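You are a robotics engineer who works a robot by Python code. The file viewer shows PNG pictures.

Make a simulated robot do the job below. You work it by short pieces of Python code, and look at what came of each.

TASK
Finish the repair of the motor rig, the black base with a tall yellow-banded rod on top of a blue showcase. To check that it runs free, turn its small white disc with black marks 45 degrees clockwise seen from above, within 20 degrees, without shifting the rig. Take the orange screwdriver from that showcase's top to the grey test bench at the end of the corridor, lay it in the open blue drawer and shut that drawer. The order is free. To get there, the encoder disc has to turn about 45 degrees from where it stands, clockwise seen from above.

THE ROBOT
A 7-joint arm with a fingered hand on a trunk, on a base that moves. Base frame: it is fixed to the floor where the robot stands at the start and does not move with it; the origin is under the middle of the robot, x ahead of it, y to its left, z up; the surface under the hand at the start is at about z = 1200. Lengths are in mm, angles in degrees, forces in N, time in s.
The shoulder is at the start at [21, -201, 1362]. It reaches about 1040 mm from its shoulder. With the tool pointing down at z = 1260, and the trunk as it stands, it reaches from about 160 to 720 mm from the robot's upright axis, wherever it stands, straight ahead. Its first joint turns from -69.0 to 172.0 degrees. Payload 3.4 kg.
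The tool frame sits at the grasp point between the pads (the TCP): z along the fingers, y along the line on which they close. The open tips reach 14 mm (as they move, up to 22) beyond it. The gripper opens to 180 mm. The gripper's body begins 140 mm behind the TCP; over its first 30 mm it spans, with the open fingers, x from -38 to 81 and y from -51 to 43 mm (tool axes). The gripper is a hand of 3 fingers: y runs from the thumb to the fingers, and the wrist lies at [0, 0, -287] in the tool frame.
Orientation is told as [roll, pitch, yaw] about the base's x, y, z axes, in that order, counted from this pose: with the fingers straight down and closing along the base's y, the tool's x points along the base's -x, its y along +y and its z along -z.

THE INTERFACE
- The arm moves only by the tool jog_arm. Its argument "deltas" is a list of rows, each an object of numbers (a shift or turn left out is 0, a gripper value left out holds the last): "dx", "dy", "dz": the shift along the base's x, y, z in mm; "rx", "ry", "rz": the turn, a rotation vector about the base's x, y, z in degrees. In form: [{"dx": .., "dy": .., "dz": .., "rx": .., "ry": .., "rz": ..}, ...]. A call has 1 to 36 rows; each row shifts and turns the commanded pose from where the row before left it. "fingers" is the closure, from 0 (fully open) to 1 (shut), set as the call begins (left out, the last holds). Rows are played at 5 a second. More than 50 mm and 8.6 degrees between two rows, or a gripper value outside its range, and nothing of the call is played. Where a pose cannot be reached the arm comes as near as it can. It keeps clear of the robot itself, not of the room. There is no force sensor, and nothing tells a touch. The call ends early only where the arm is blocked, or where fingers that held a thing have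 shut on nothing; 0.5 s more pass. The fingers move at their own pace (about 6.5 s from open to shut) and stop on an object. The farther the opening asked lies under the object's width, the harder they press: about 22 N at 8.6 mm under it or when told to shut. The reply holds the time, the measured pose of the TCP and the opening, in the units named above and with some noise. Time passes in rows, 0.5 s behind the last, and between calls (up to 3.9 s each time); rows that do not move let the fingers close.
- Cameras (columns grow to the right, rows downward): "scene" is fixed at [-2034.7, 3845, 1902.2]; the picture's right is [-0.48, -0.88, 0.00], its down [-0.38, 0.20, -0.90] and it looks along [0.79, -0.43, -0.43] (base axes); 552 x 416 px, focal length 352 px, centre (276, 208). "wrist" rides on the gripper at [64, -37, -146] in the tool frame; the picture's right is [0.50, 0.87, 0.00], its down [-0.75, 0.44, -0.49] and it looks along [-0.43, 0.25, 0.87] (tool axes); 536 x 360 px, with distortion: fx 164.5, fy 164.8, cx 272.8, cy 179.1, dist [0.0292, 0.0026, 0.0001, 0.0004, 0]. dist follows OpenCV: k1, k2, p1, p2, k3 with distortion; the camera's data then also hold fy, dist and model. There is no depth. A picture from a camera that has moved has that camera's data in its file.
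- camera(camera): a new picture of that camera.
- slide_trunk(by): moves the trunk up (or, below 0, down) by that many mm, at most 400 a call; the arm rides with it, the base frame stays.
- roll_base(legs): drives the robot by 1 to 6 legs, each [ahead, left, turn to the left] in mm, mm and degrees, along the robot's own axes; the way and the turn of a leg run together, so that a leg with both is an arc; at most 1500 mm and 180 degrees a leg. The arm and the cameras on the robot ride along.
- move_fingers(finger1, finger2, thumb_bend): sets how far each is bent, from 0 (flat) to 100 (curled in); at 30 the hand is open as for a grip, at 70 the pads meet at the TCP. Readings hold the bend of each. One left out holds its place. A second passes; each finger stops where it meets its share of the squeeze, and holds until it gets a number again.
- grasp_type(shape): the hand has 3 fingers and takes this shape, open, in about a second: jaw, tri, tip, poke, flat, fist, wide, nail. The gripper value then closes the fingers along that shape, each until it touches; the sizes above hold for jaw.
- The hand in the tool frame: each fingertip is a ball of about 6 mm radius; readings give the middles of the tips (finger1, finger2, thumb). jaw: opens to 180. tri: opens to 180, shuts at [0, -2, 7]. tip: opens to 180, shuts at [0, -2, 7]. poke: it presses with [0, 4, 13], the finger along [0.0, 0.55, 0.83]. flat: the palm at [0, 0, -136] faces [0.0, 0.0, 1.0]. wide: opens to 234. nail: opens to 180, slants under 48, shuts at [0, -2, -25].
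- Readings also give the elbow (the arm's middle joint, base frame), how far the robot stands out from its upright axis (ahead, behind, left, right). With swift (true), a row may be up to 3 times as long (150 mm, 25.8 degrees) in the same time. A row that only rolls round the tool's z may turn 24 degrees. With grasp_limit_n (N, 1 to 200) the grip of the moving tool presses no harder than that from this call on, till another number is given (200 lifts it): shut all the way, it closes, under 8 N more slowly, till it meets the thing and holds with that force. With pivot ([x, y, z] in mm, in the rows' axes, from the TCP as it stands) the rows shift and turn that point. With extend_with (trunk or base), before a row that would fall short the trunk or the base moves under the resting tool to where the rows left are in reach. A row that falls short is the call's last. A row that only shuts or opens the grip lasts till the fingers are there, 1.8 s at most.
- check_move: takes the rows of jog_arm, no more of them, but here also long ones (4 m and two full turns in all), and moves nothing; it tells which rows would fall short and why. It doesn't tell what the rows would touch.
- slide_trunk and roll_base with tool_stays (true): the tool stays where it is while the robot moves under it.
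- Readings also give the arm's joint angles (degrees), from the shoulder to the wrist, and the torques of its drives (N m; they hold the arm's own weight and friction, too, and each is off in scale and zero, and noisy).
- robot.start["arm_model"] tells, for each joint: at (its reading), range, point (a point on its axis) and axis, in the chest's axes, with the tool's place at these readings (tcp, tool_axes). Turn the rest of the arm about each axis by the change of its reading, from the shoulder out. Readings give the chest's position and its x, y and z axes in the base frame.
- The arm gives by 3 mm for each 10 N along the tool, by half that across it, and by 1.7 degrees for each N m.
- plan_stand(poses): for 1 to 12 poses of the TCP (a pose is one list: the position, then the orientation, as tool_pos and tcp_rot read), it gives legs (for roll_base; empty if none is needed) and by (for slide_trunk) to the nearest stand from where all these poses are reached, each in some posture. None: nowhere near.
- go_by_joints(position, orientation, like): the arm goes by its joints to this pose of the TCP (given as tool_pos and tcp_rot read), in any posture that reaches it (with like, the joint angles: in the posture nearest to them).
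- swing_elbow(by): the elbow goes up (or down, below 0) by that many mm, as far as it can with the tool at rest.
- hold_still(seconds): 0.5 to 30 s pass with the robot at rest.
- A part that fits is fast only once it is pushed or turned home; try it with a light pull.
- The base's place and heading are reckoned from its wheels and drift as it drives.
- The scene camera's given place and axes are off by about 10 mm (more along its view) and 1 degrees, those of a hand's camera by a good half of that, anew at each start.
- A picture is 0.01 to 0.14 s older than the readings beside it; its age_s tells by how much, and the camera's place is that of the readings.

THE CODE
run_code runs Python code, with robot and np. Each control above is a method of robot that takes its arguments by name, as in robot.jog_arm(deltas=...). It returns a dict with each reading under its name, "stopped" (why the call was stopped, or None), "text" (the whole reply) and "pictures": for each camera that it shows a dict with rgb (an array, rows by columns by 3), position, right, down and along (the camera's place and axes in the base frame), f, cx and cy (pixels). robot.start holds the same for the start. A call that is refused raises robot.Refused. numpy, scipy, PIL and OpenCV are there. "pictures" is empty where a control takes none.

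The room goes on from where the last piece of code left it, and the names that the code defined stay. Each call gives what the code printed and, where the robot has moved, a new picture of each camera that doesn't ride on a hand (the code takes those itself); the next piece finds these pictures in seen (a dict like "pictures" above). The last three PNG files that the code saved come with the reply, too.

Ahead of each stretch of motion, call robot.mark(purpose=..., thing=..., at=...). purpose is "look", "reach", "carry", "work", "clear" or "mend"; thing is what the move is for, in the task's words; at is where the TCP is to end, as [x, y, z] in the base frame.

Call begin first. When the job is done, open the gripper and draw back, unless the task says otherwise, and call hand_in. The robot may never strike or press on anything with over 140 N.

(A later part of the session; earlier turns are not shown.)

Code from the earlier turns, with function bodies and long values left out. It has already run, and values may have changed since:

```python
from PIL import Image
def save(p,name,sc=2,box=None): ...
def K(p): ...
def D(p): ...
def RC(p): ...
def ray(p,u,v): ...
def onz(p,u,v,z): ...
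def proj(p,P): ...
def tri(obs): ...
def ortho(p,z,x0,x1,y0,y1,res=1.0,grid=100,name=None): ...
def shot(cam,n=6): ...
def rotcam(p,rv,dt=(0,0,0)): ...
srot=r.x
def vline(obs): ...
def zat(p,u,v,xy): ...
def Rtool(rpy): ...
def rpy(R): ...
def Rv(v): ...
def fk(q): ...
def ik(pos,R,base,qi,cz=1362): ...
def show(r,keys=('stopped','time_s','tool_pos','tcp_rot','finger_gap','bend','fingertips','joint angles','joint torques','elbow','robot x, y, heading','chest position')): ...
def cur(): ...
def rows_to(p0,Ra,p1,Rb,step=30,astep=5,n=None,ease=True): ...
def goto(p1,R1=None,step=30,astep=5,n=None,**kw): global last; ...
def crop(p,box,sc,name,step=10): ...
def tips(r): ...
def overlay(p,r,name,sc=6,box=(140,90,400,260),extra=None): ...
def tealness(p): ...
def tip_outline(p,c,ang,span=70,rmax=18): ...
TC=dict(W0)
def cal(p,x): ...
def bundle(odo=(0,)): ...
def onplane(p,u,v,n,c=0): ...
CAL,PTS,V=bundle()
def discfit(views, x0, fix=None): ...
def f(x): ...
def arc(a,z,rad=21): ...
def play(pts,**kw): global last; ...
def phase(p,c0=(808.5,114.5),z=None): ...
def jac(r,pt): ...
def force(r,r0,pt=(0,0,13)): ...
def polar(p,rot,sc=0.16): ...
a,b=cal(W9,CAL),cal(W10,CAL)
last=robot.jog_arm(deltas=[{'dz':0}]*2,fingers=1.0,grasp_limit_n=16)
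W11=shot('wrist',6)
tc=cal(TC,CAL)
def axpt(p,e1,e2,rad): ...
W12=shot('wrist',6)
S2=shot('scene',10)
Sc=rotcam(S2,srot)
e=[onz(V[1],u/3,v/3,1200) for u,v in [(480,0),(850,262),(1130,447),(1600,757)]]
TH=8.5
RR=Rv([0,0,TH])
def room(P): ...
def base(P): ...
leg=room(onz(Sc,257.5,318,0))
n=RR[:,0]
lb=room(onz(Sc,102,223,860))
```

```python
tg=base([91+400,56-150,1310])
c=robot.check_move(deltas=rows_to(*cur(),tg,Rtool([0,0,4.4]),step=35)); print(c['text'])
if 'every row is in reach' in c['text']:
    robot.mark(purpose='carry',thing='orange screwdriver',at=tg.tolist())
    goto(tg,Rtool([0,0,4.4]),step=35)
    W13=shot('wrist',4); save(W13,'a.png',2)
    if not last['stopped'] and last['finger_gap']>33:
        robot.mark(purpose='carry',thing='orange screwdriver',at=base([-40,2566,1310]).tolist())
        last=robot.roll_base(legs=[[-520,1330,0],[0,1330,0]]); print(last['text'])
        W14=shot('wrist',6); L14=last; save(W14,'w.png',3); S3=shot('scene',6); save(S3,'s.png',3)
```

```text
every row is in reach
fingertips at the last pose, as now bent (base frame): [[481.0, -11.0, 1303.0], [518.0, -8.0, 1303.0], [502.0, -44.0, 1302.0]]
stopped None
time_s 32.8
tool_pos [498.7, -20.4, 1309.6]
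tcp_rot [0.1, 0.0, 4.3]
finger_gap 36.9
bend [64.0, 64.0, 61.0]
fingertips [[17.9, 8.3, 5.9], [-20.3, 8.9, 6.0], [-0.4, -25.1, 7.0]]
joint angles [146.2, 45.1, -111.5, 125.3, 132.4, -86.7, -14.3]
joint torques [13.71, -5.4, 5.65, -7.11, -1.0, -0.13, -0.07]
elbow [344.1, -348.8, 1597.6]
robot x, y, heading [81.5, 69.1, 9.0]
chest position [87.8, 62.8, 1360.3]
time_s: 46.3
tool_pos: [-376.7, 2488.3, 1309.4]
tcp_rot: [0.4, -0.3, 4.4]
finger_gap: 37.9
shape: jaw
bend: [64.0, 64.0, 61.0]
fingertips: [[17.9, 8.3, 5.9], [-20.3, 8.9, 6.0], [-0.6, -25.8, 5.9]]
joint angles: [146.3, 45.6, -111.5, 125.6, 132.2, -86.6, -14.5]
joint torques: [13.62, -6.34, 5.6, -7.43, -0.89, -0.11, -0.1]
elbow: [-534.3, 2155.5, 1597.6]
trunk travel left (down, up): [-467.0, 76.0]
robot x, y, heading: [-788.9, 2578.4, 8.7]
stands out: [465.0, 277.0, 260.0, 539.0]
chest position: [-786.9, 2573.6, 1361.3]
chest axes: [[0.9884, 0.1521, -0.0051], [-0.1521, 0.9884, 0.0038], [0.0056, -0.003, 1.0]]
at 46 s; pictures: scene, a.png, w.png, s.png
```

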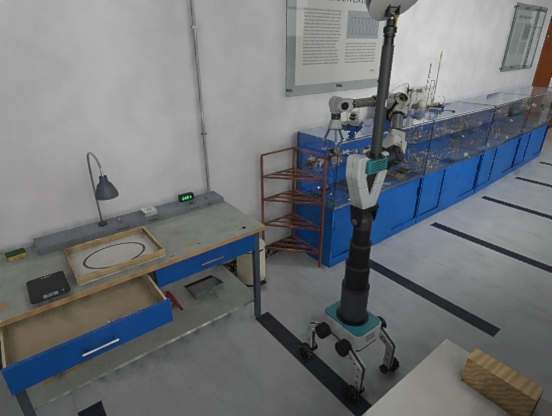

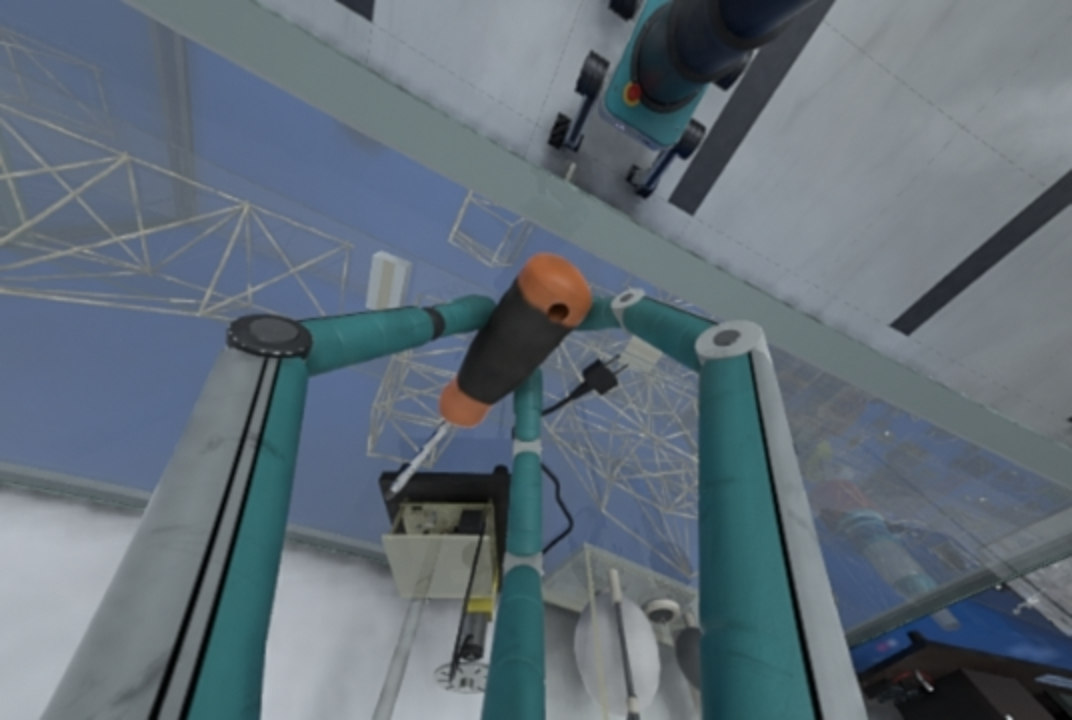

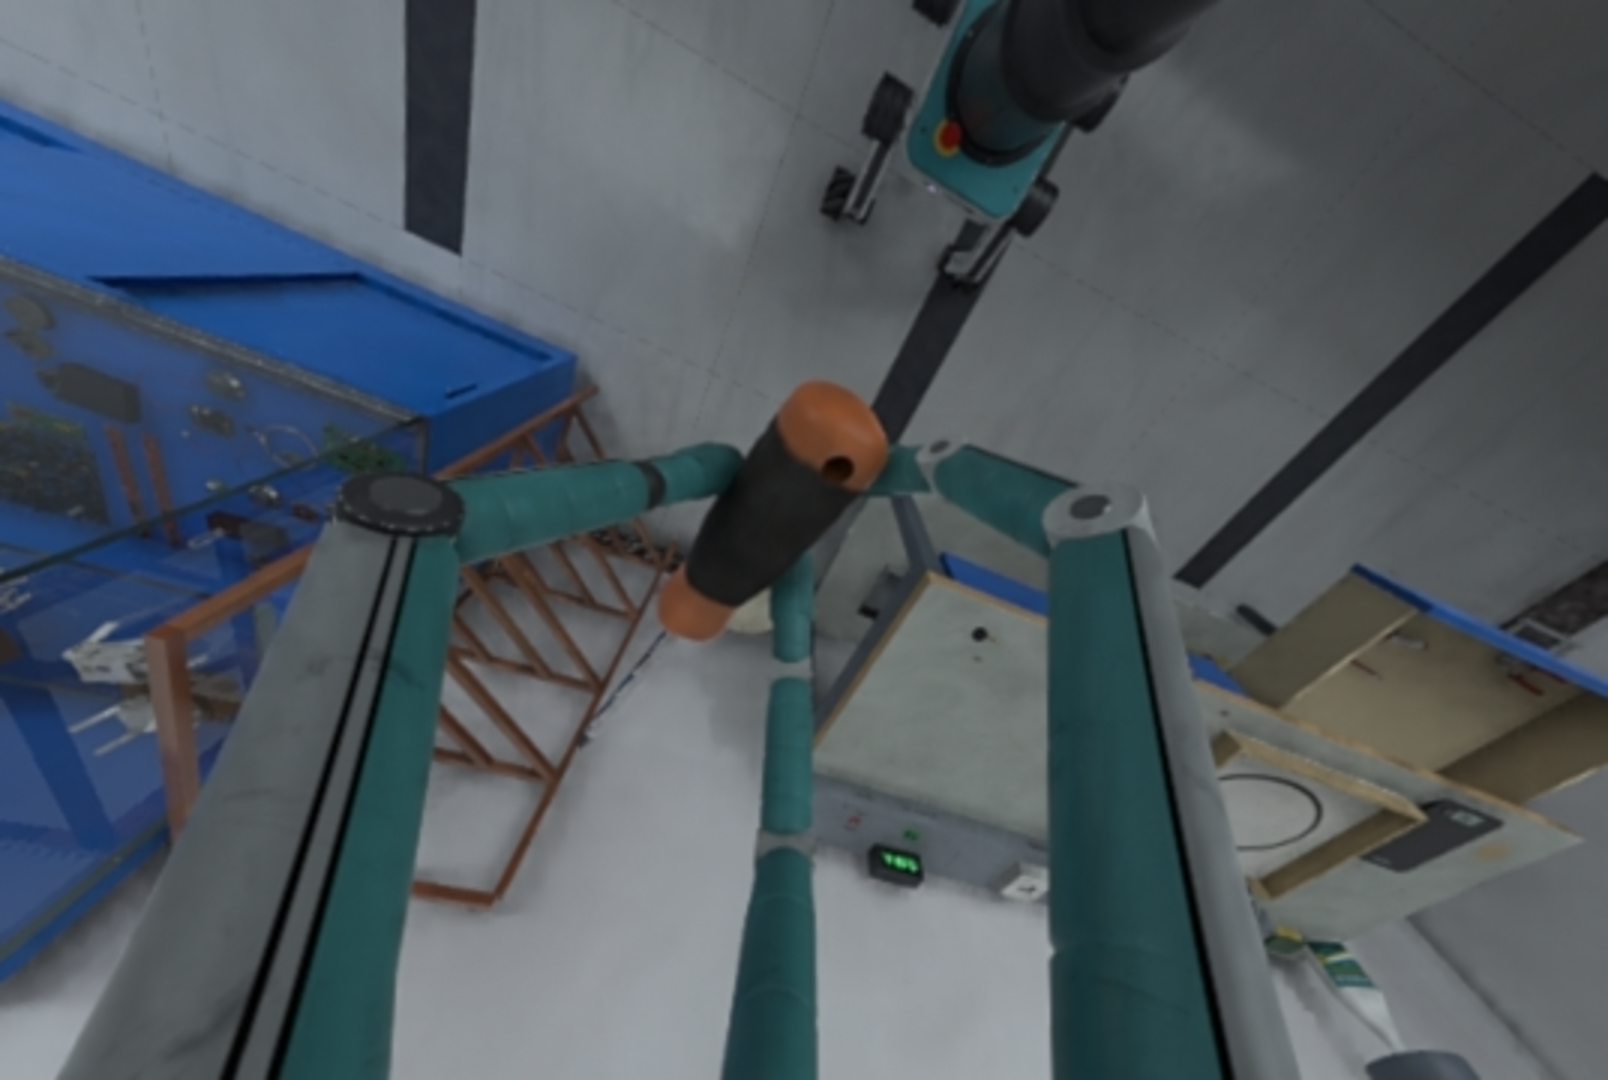

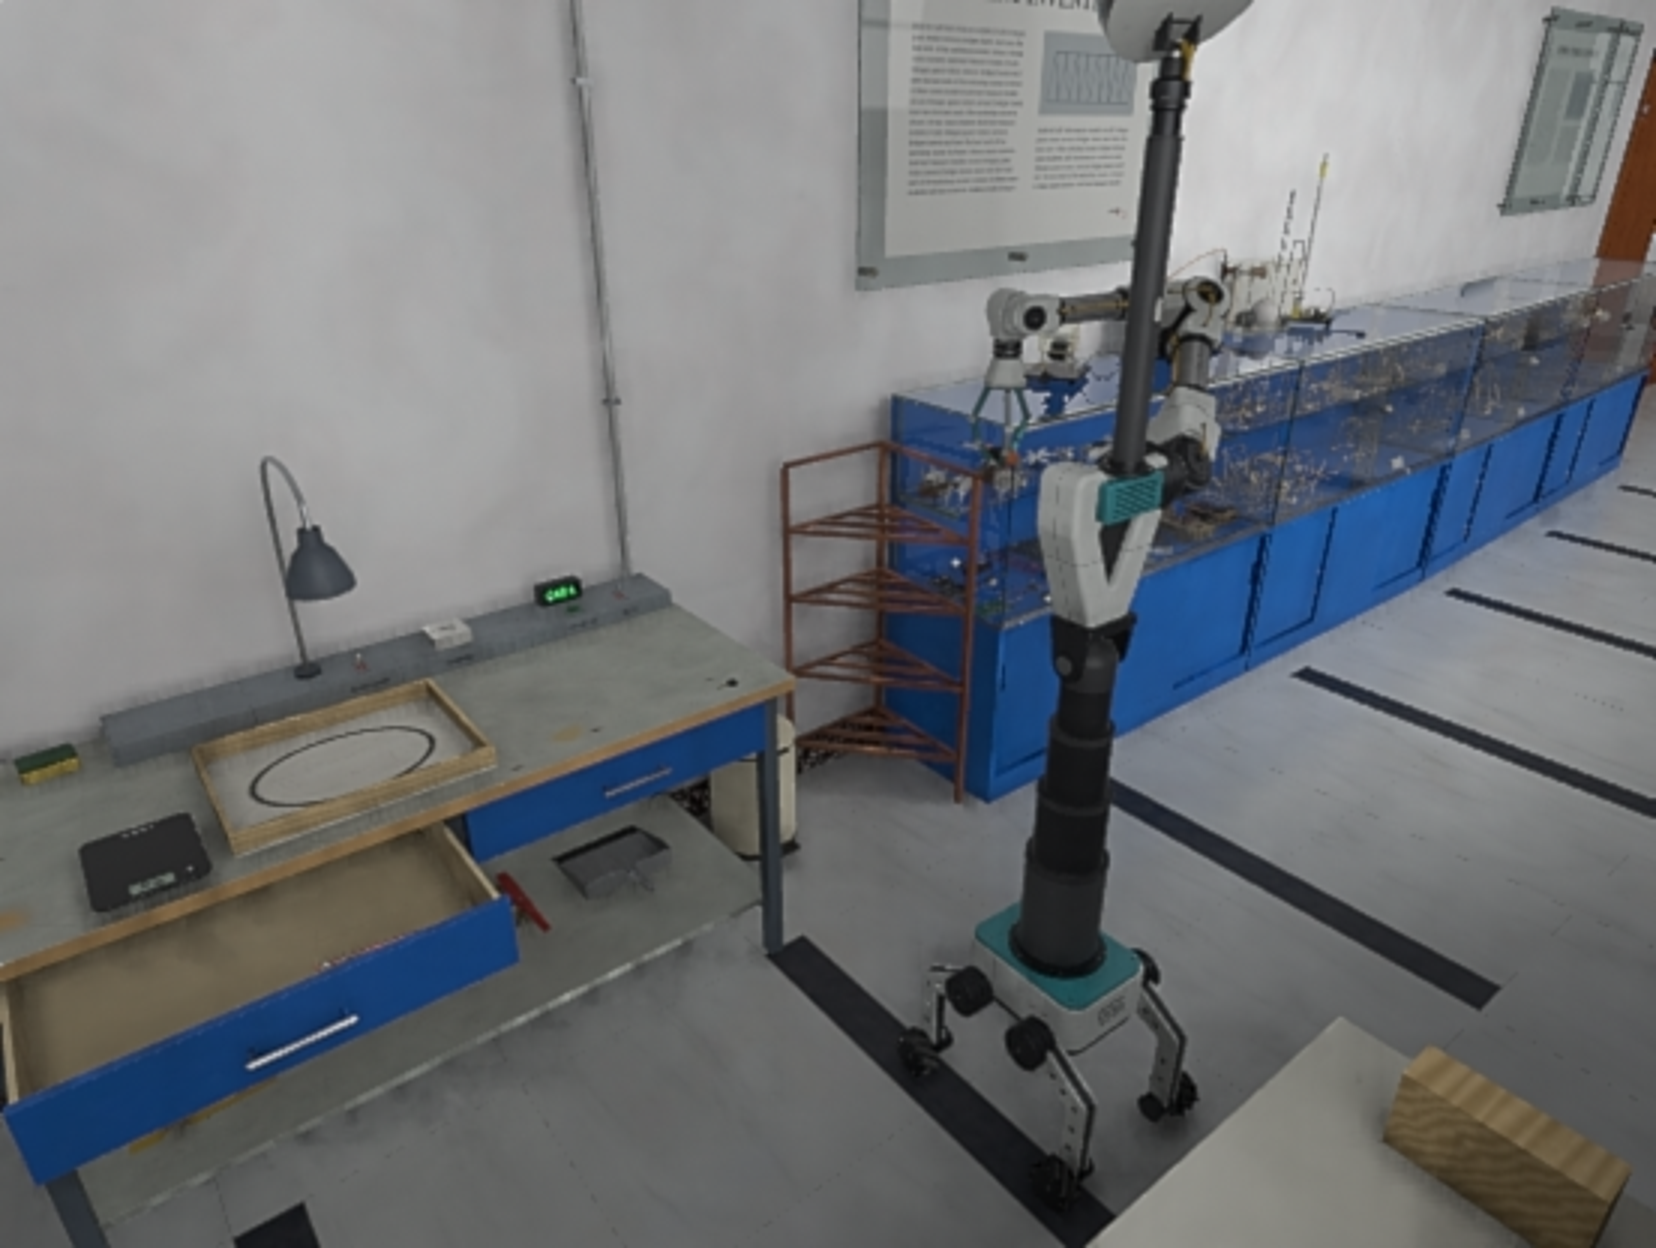

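```python
def toroom(p):
    q=dict(p)
    for k in ['position','right','down','along']: q[k]=room(p[k])
    return q
w=toroom(cal(W14,CAL))
print('robot',room([-788.9,2578.4,0]))
ortho(w,0,-1400,900,2200,5600,3,200,name='o.png')
ortho(w,740,-300,900,2700,4700,1.6,100,name='b.png')
crop(W14,(170,80,350,270),5,'a.png')
print('drawer corner',onz(w,1357/3-.5,563/3-.5,740),'bench corner',onz(w,930/3-.5,570/3-.5,780),onz(w,1583/3-.5,840/3-.5,780))
sr=toroom(Sc)
print('stripe',onz(w,462/3,256/3,0),onz(sr,1083/3,787/3,0),onz(w,1172/3,578/3,0),onz(sr,303/3,1202/3,0))
print('wheels in scene',[onz(sr,u/3,v/3,65) for u,v in [(917,1052),(1053,1187),(1180,1095)]])
```

```text
robot [-399.1 2666.7    0. ]
drawer corner [ -56.7 3488.   740. ] bench corner [ 243.  2847.7  780. ] [ 219.7 4447.9  780. ]
stripe [ 329.  1701.8    0. ] [ 282.5 1709.1   -0. ] [ 270.9 4042.1    0. ] [ 273.6 4048.6    0. ]
wheels in scene [array([-228.5, 2893.9,   65. ]), array([-630.7, 2908.6,   65. ]), array([-651.7, 2533.6,   65. ])]
at 46 s; pictures: o.png, b.png, a.png
```

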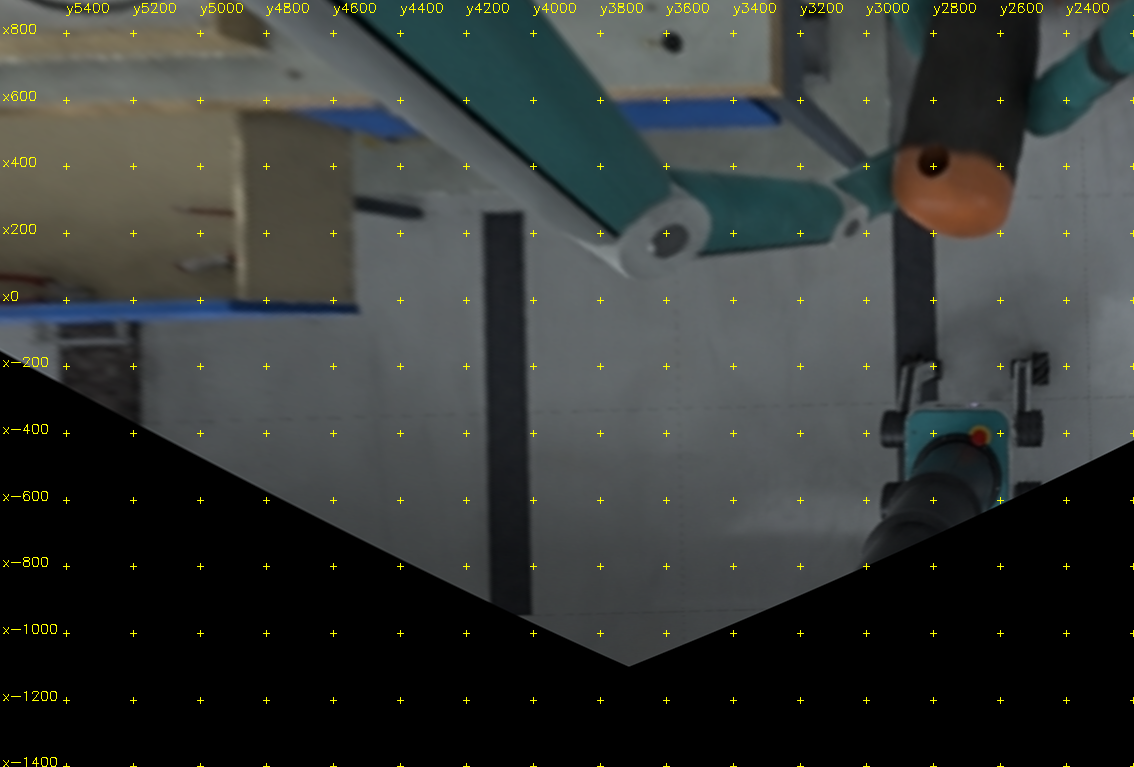

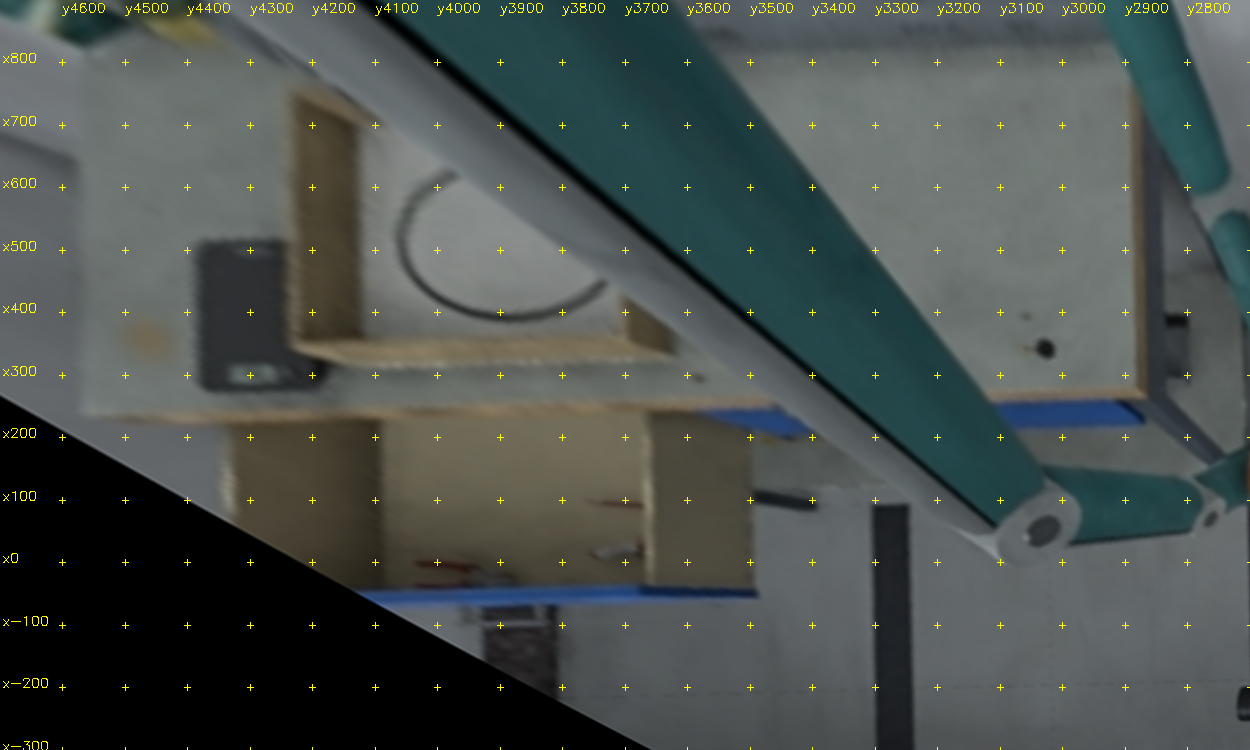

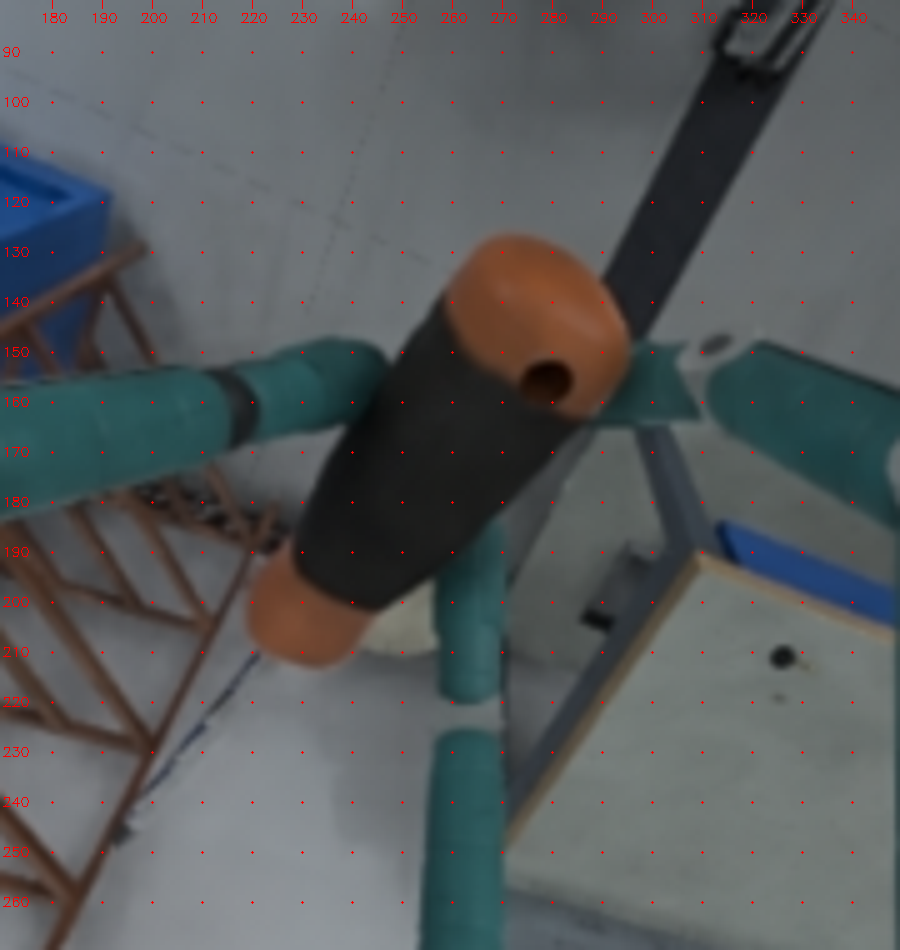

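```python
robot.mark(purpose='carry',thing='orange screwdriver',at=base([-85,3970,1310]).tolist())
last=robot.roll_base(legs=[[-80,1470,0]]); print(last['text'])
W15=shot('wrist',8); L15=last; save(W15,'w.png',3); S4=shot('scene',6); save(S4,'s.png',2)
w15=toroom(cal(W15,CAL)); print(room(last['tool_pos']),room(last['robot x, y, heading'][:2]+[0]))
ortho(w15,740,-250,550,3500,4550,0.8,50,name='o.png')
```

```text
time_s: 53.8
tool_pos: [-678.2, 3924.0, 1308.2]
tcp_rot: [0.4, -0.3, 4.9]
finger_gap: 38.5
shape: jaw
bend: [64.0, 63.0, 61.0]
fingertips: [[17.9, 8.3, 5.9], [-20.3, 8.9, 6.0], [-0.6, -25.8, 5.9]]
joint angles: [146.3, 45.6, -111.5, 125.5, 132.2, -86.6, -14.4]
joint torques: [13.83, -6.36, 5.97, -7.67, -0.91, -0.07, -0.06]
elbow: [-832.1, 3591.8, 1597.8]
trunk travel left (down, up): [-467.0, 76.0]
robot x, y, heading: [-1095.8, 4008.9, 9.6]
stands out: [465.0, 280.0, 263.0, 539.0]
chest position: [-1091.7, 4006.3, 1361.5]
chest axes: [[0.9868, 0.1621, -0.005], [-0.1621, 0.9868, 0.0039], [0.0056, -0.003, 1.0]]
[ -90.7 3981.1 1308.2] [-491.2 4126.8    0. ]
at 54 s; pictures: scene, w.png, s.png, o.png
```

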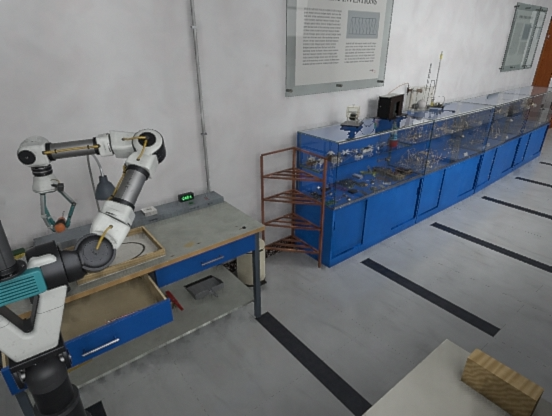

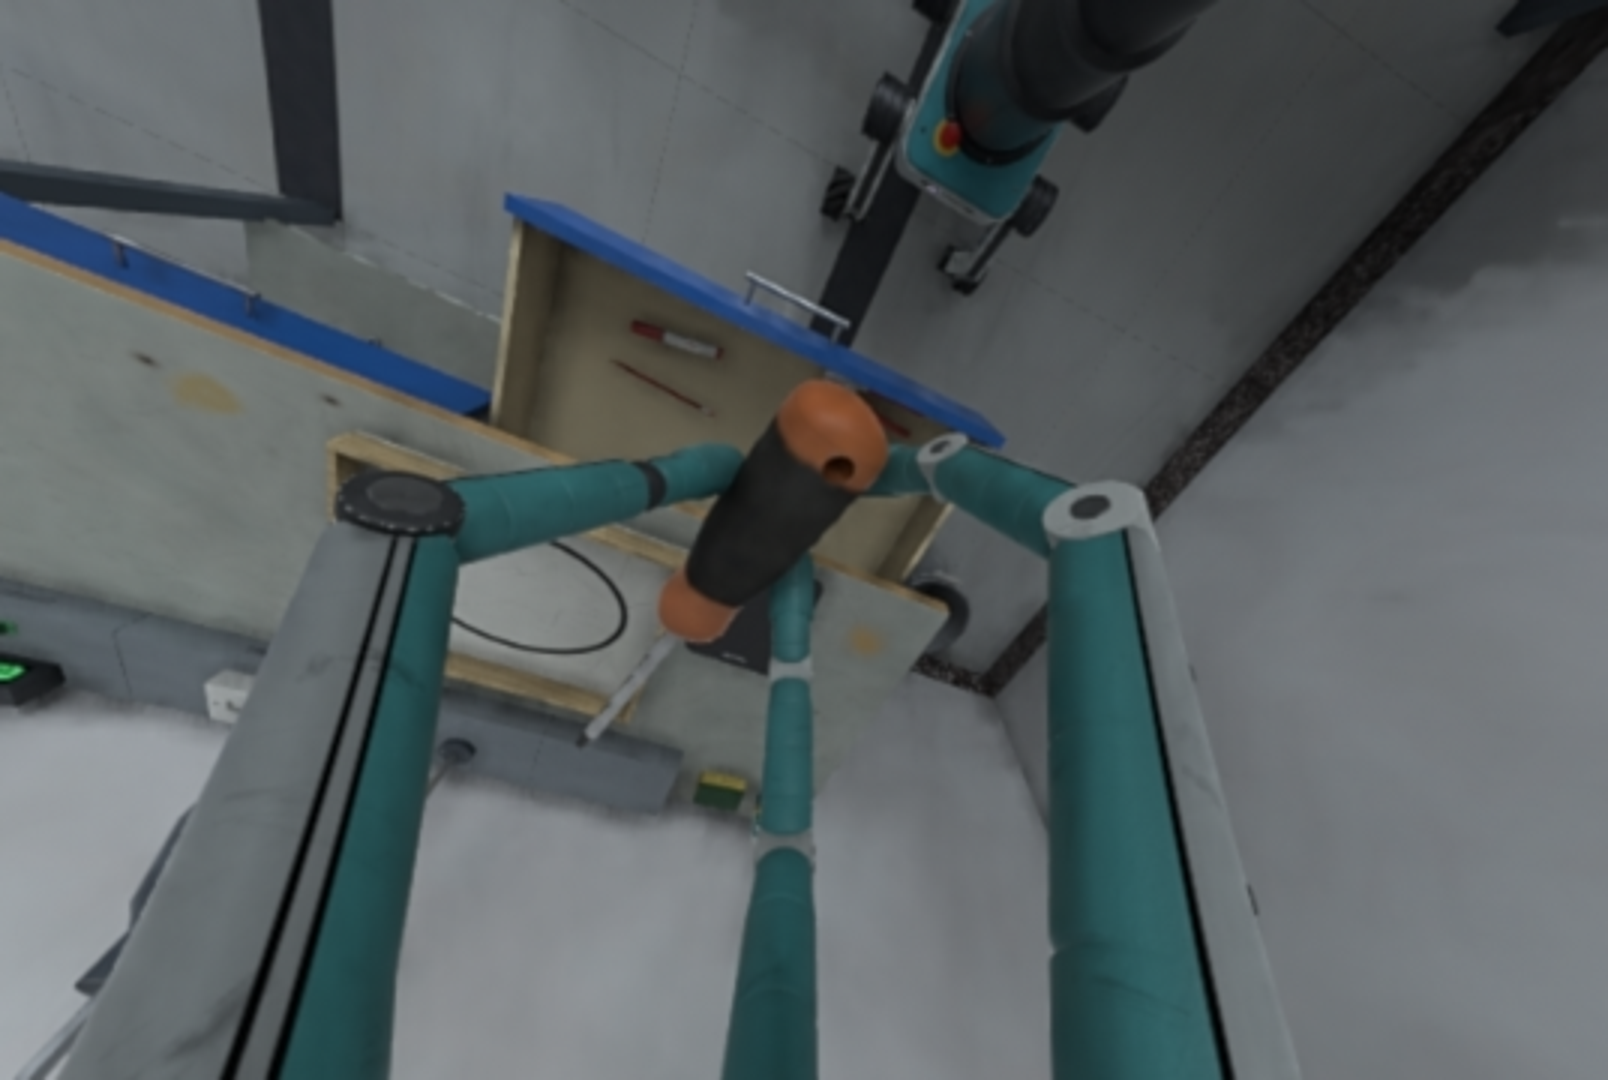

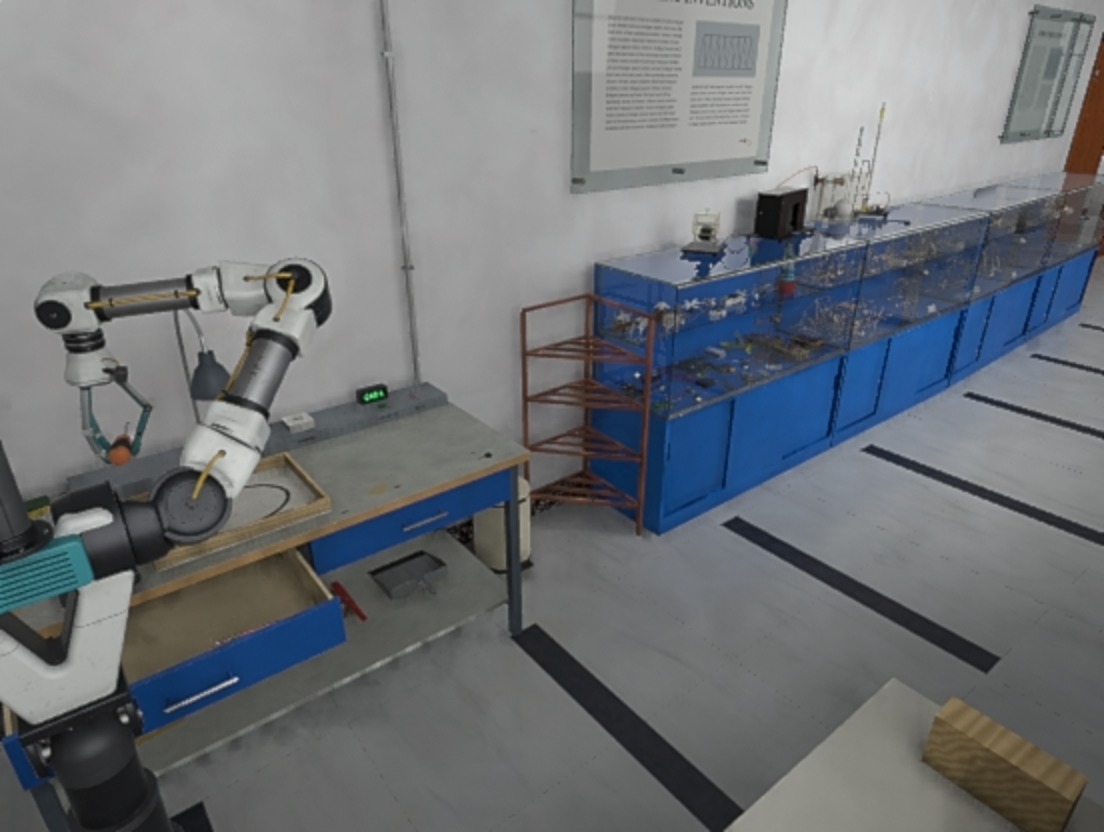

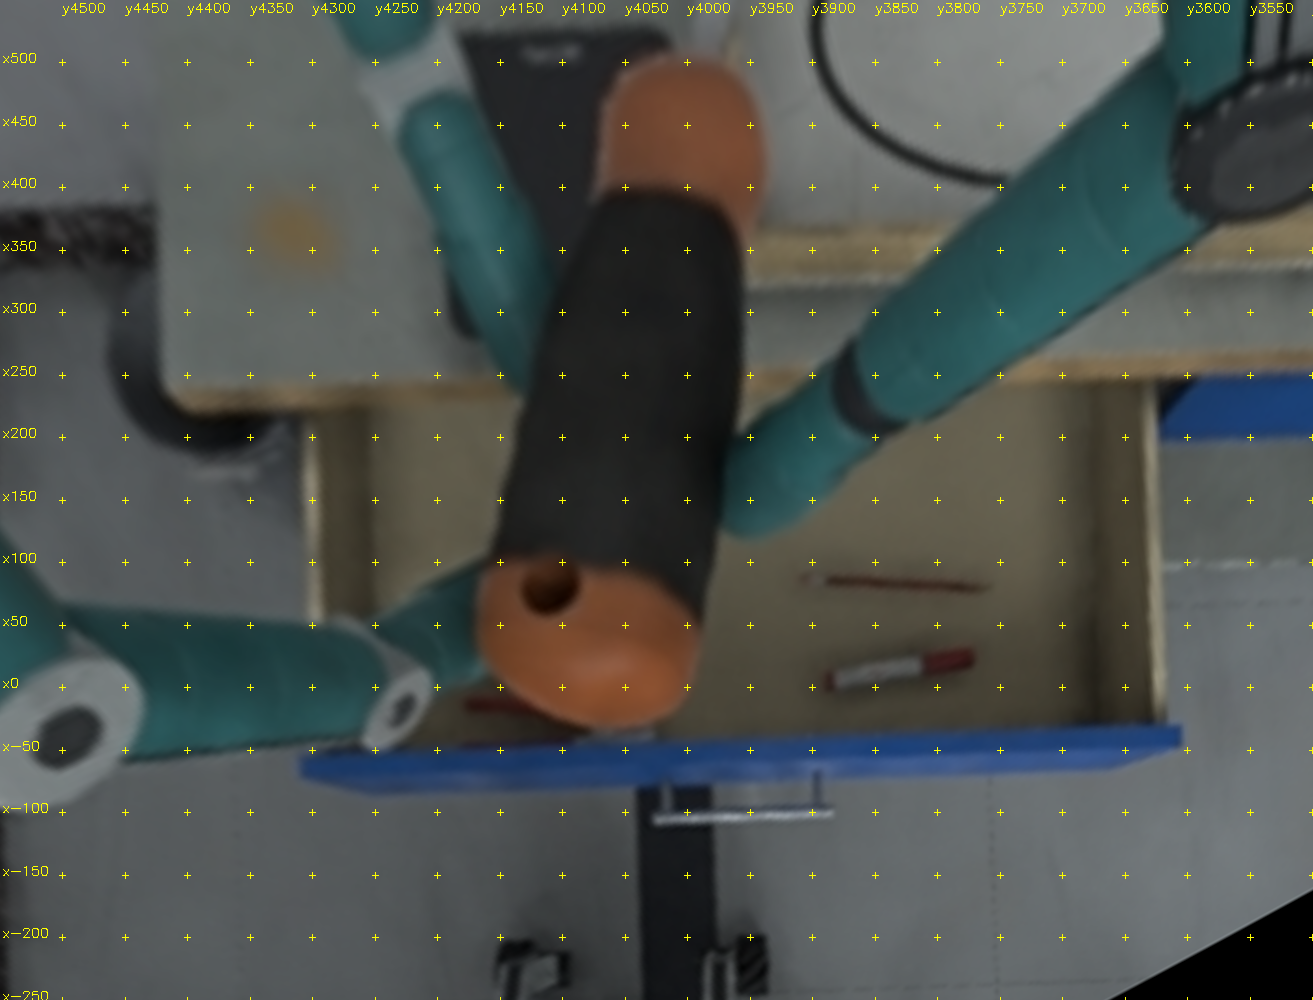

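```python
robot.mark(purpose='carry',thing='orange screwdriver',at=base([110,4160,790]).tolist())
last=robot.slide_trunk(by=-380); print(last['text'])
W16=shot('wrist',8); L16=last; save(W16,'a.png',3)
Rp=Rtool([0,0,-74])
c=robot.check_move(deltas=rows_to(*cur(),base([110,4160,790]),Rp,step=30,astep=6.5)+[{'dz':-150}]); print(c['text'])
if 'every row is in reach' in c['text'] and not last['stopped'] and last['tool_pos'][2]>900:
    p,R=cur(); rows=rows_to(p,R,base([110,4160,790]),Rp,step=30,astep=6.5)
    n=len(rows); wz=np.linspace(0.2,1.8,n); wz[-1]*=.5; wz/=wz.sum()
    for r_,k in zip(rows,wz): r_['dz']=float((790-p[2])*k)
    last=robot.jog_arm(deltas=rows); show(last)
    W17=shot('wrist',8); L17=last; save(W17,'w.png',3)
    ortho(toroom(cal(W17,CAL)),620,-150,400,3550,4450,0.7,50,name='o.png')
```

```text
time_s: 59.1
tool_pos: [-681.2, 3925.9, 929.6]
tcp_rot: [0.2, -0.1, 5.0]
finger_gap: 38.5
shape: jaw
bend: [64.0, 63.0, 61.0]
fingertips: [[17.9, 8.3, 5.9], [-20.3, 8.9, 6.0], [-0.6, -25.8, 5.9]]
joint angles: [133.4, 51.2, -54.4, 140.2, 139.9, -109.0, 16.5]
joint torques: [13.13, -2.75, 3.99, -7.68, -0.88, -0.3, -0.08]
elbow: [-646.2, 3592.1, 1081.1]
trunk travel left (down, up): [-87.0, 456.0]
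robot x, y, heading: [-1095.7, 4009.0, 9.6]
stands out: [465.0, 280.0, 263.0, 570.0]
chest position: [-974.8, 4024.6, 979.1]
chest axes: [[0.9063, 0.1505, -0.395], [-0.162, 0.9868, 0.0044], [0.3905, 0.06, 0.9187]]
every row is in reach
fingertips at the last pose, as now bent (base frame): [[-500.0, 4148.0, 633.0], [-489.0, 4112.0, 634.0], [-527.0, 4122.0, 633.0]]
stopped None
time_s 63.2
tool_pos [-503.7, 4126.6, 788.4]
tcp_rot [0.1, -0.1, -74.0]
finger_gap 38.5
bend [64.0, 63.0, 61.0]
fingertips [[17.9, 8.3, 5.9], [-20.3, 8.9, 6.0], [-0.6, -25.8, 5.9]]
joint angles [127.3, 23.9, -89.1, 112.2, 104.2, -91.5, 81.8]
joint torques [22.14, 0.02, 8.4, -3.34, -0.92, -0.22, -0.14]
elbow [-559.2, 3764.5, 1062.3]
robot x, y, heading [-1095.8, 4009.0, 9.6]
chest position [-973.3, 4027.4, 978.1]
at 63 s; pictures: scene, a.png, w.png, o.png
```

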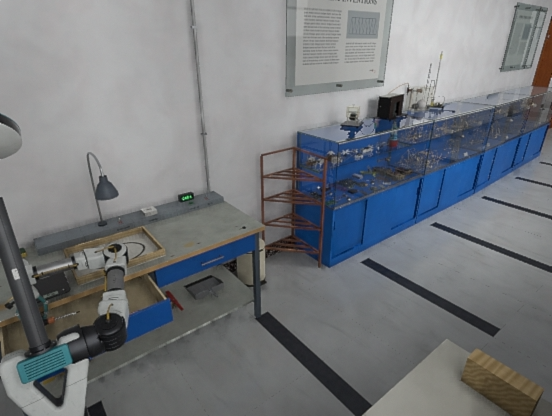

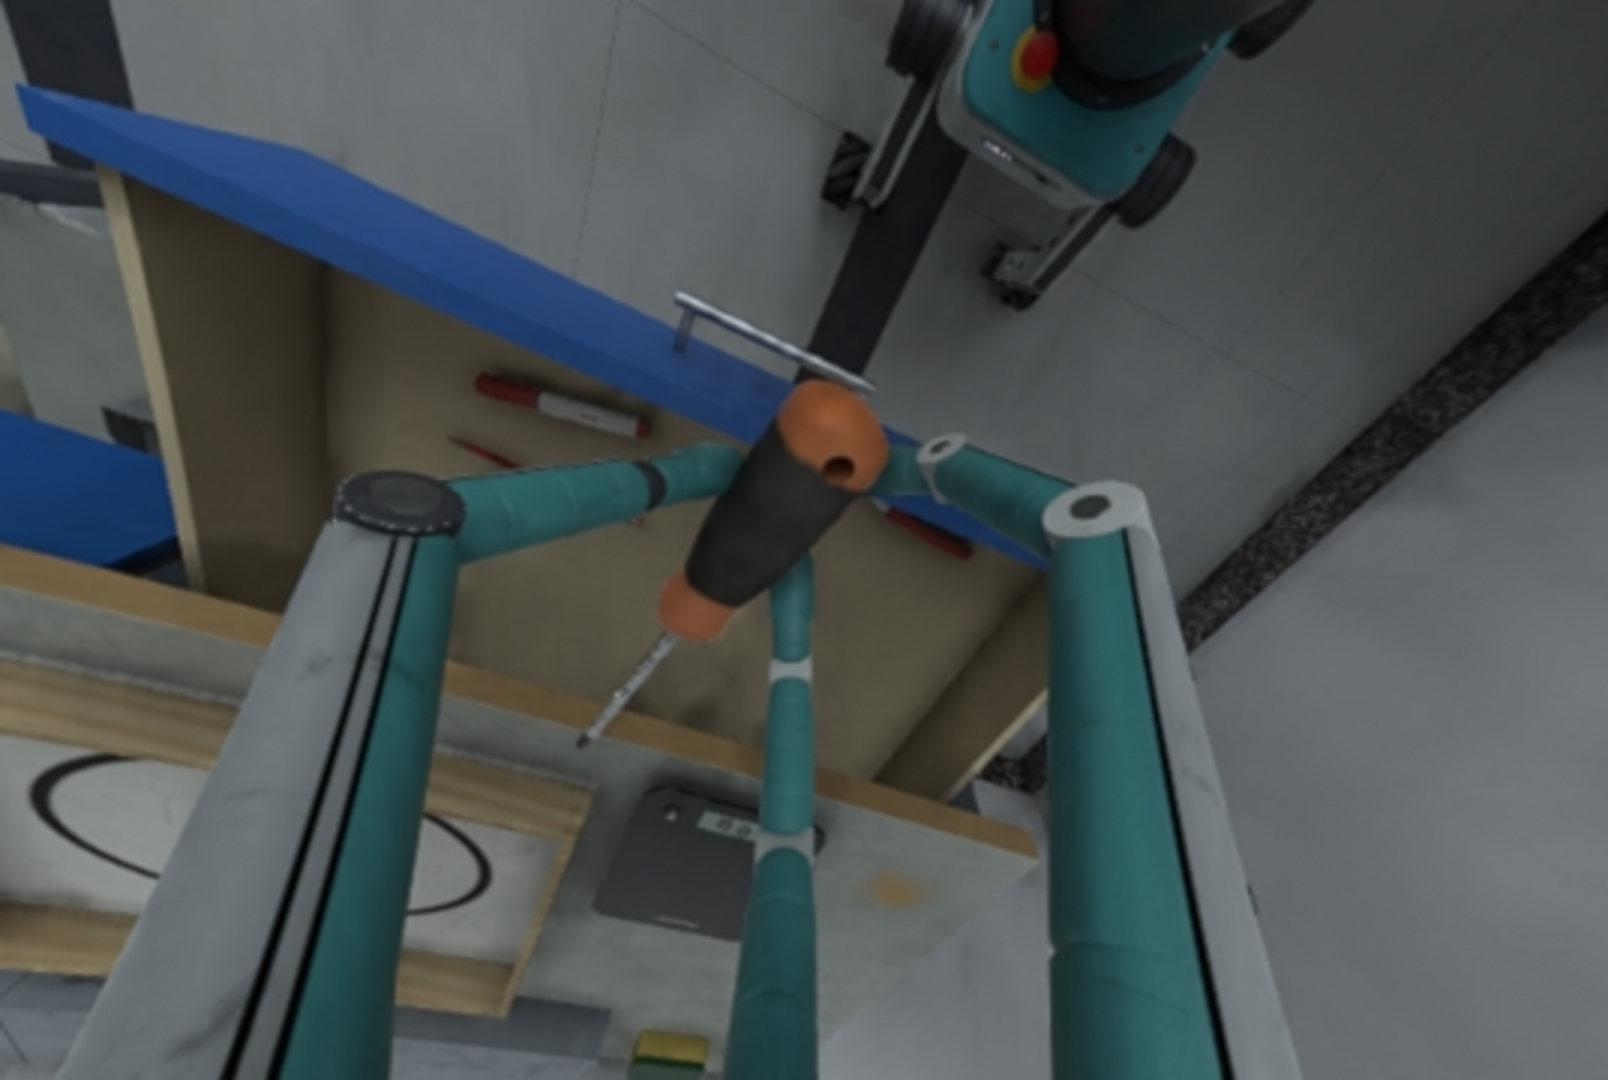

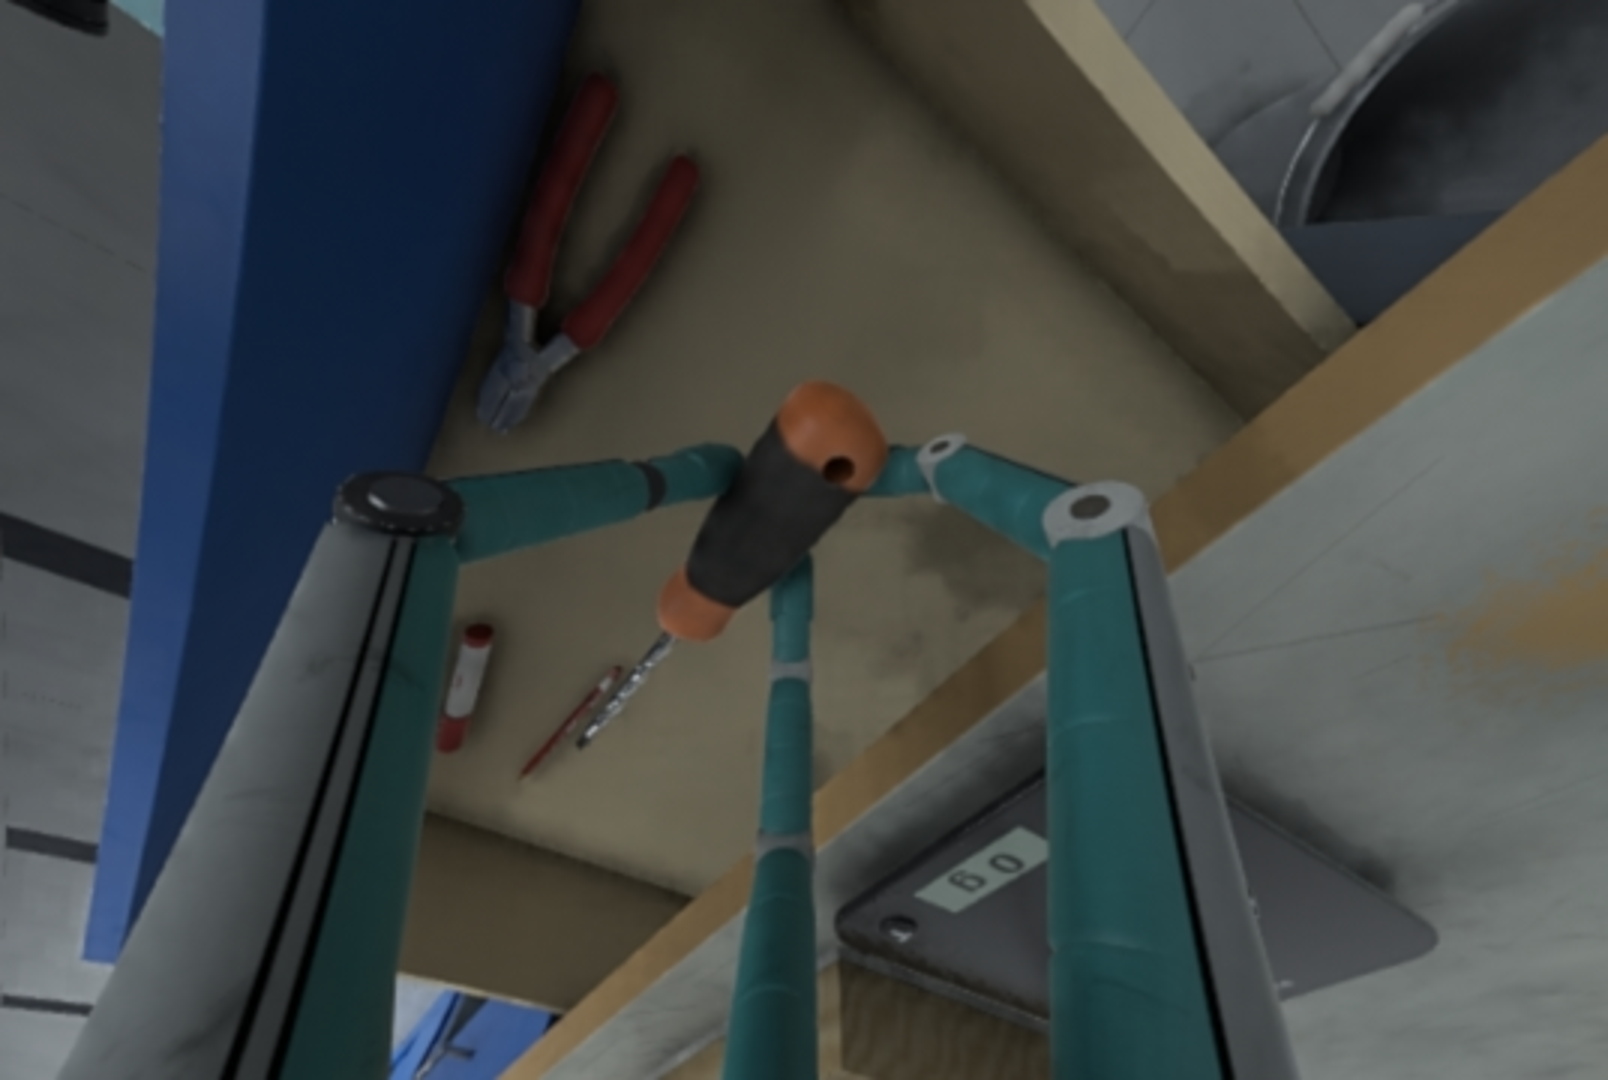

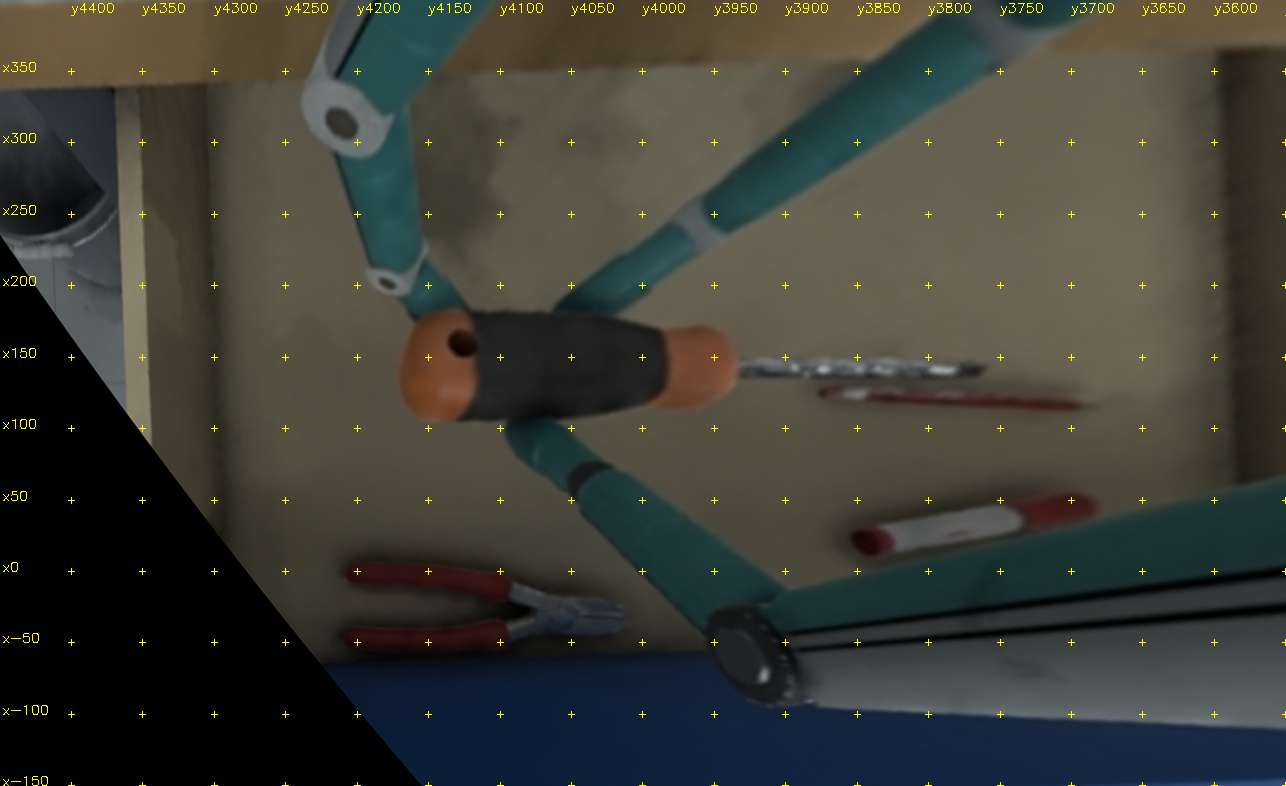

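```python
w16=toroom(cal(W16,CAL)); w17=toroom(cal(W17,CAL))
def t3(*o): return tri([(p,u/3-.5,v/3-.5) for p,u,v in o])
print('pencil tip',t3((w15,614,360),(w16,449,438),(w17,521,775)))
print('pencil end',t3((w15,716,414),(w16,643,526),(w17,619,668)))
print('marker band',t3((w15,664,336),(w16,538,401),(w17,457,715)))
print('marker band2',t3((w15,717,352),(w16,637,427),(w17,477,643)))
print('plier',t3((w15,908,434),(w16,967,551),(w17,684,165)))
print('front TR out',t3((w15,506,193),(w16,16,84),(w17,83,960)))
print('front TR in',t3((w15,504,208),(w16,27,127)))
print('front BR',t3((w15,556,201),(w16,304,150)))
print('handle R',t3((w15,747,274),(w16,676,296)),'L',t3((w15,850,324),(w16,875,389)))
print('bench corner top',t3((w15,950,612),(w16,1038,859)))
print('scale button',t3((w16,671,813),(w17,898,927)))
print('bench edge top',[onz(w17,u/3-.5,v/3-.5,790) for u,v in [(1170,577),(1600,255),(820,842)]])
print('front top',[onz(w17,u/3-.5,v/3-.5,745) for u,v in [(165,0),(130,600),(83,960),(268,0),(205,550)]])
print('closed face bottom',[onz(w16,u/3-.5,v/3-.5,620) for u,v in [(0,408),(160,458)]],[onz(w15,u/3-.5,v/3-.5,620) for u,v in [(200,284),(490,391)]])
print('left wall',[onz(w17,u/3-.5,v/3-.5,635) for u,v in [(840,10),(1250,415)]],[onz(w16,u/3-.5,v/3-.5,635) for u,v in [(1040,572),(872,780)]])
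```

```text
pencil tip (array([ 110.7, 3735. ,  646. ]), [2.3, 2.6, 1.1])
pencil end (array([ 118.8, 3906.8,  648.7]), [3.5, 2.0, 1.7])
marker band (array([  40.6, 3796.7,  655.9]), [2.5, 1.4, 2.4])
marker band2 (array([  26.5, 3874.6,  653.3]), [2.3, 1.4, 2.4])
plier (array([   4.3, 4205. ,  646.8]), [0.9, 0.4, 0.6])
front TR out (array([ -49.4, 3618.5,  765.8]), [1.8, 1.6, 1.2])
front TR in (array([ -33.7, 3617.5,  764. ]), [1.8, 1.8])
front BR (array([ -47.8, 3606. ,  615.8]), [2.7, 2.7])
handle R (array([ -94.1, 3881.4,  696.6]), [2.2, 2.2]) L (array([-105.4, 4028.4,  728. ]), [1.0, 1.0])
bench corner top (array([ 199.8, 4374.5,  802.9]), [1.5, 1.5])
scale button (array([ 263.4, 4030.1,  819.2]), [0.1, 0.1])
bench edge top [array([ 224.6, 4213.8,  790. ]), array([ 218.9, 4322.9,  790. ]), array([ 227.8, 4018.7,  790. ])]
front top [array([ -87.6, 4155. ,  745. ]), array([ -80.1, 3924.4,  745. ]), array([ -64.9, 3539.1,  745. ]), array([ -68.9, 4171.3,  745. ]), array([ -60.5, 3971.6,  745. ])]
closed face bottom [array([ 269.3, 3394. ,  620. ]), array([ 266. , 3496.2,  620. ])] [array([ 284.5, 3187.3,  620. ]), array([ 255.5, 3564.1,  620. ])]
left wall [array([  27.7, 4289.7,  635. ]), array([ 325.2, 4305.1,  635. ])] [array([  -3.9, 4295.3,  635. ]), array([ 375.7, 4308.1,  635. ])]
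at 63 s; pictures: none, as the robot has not moved
```

```python
robot.mark(purpose='carry',thing='orange screwdriver',at=base([110,4160,658]).tolist())
goto(base([110,4160,695]),Rp,n=5)
W18=shot('wrist',8); L18=last; save(W18,'w.png',3); w18=toroom(cal(W18,CAL))
A=ortho(w17,648,-100,300,3650,4350,0.5,50);B=ortho(w18,648,-100,300,3650,4350,0.5,50)
Image.fromarray(np.clip(np.vstack([A,B])*1.5,0,255).astype(np.uint8)).save('o.png')
```

```text
stopped None
time_s 64.8
tool_pos [-506.9, 4133.3, 695.0]
tcp_rot [0.0, -0.2, -74.0]
finger_gap 38.5
bend [64.0, 63.0, 61.0]
fingertips [[17.9, 8.3, 5.9], [-20.3, 8.9, 6.0], [-0.6, -25.8, 5.9]]
joint angles [120.0, 23.4, -95.5, 114.3, 94.5, -85.3, 83.6]
joint torques [21.59, 0.57, 8.04, -1.73, -1.04, -0.13, -0.11]
elbow [-550.2, 3772.8, 1012.3]
robot x, y, heading [-1095.8, 4009.0, 9.6]
chest position [-974.3, 4026.5, 980.7]
at 65 s; pictures: scene, w.png, o.png
```

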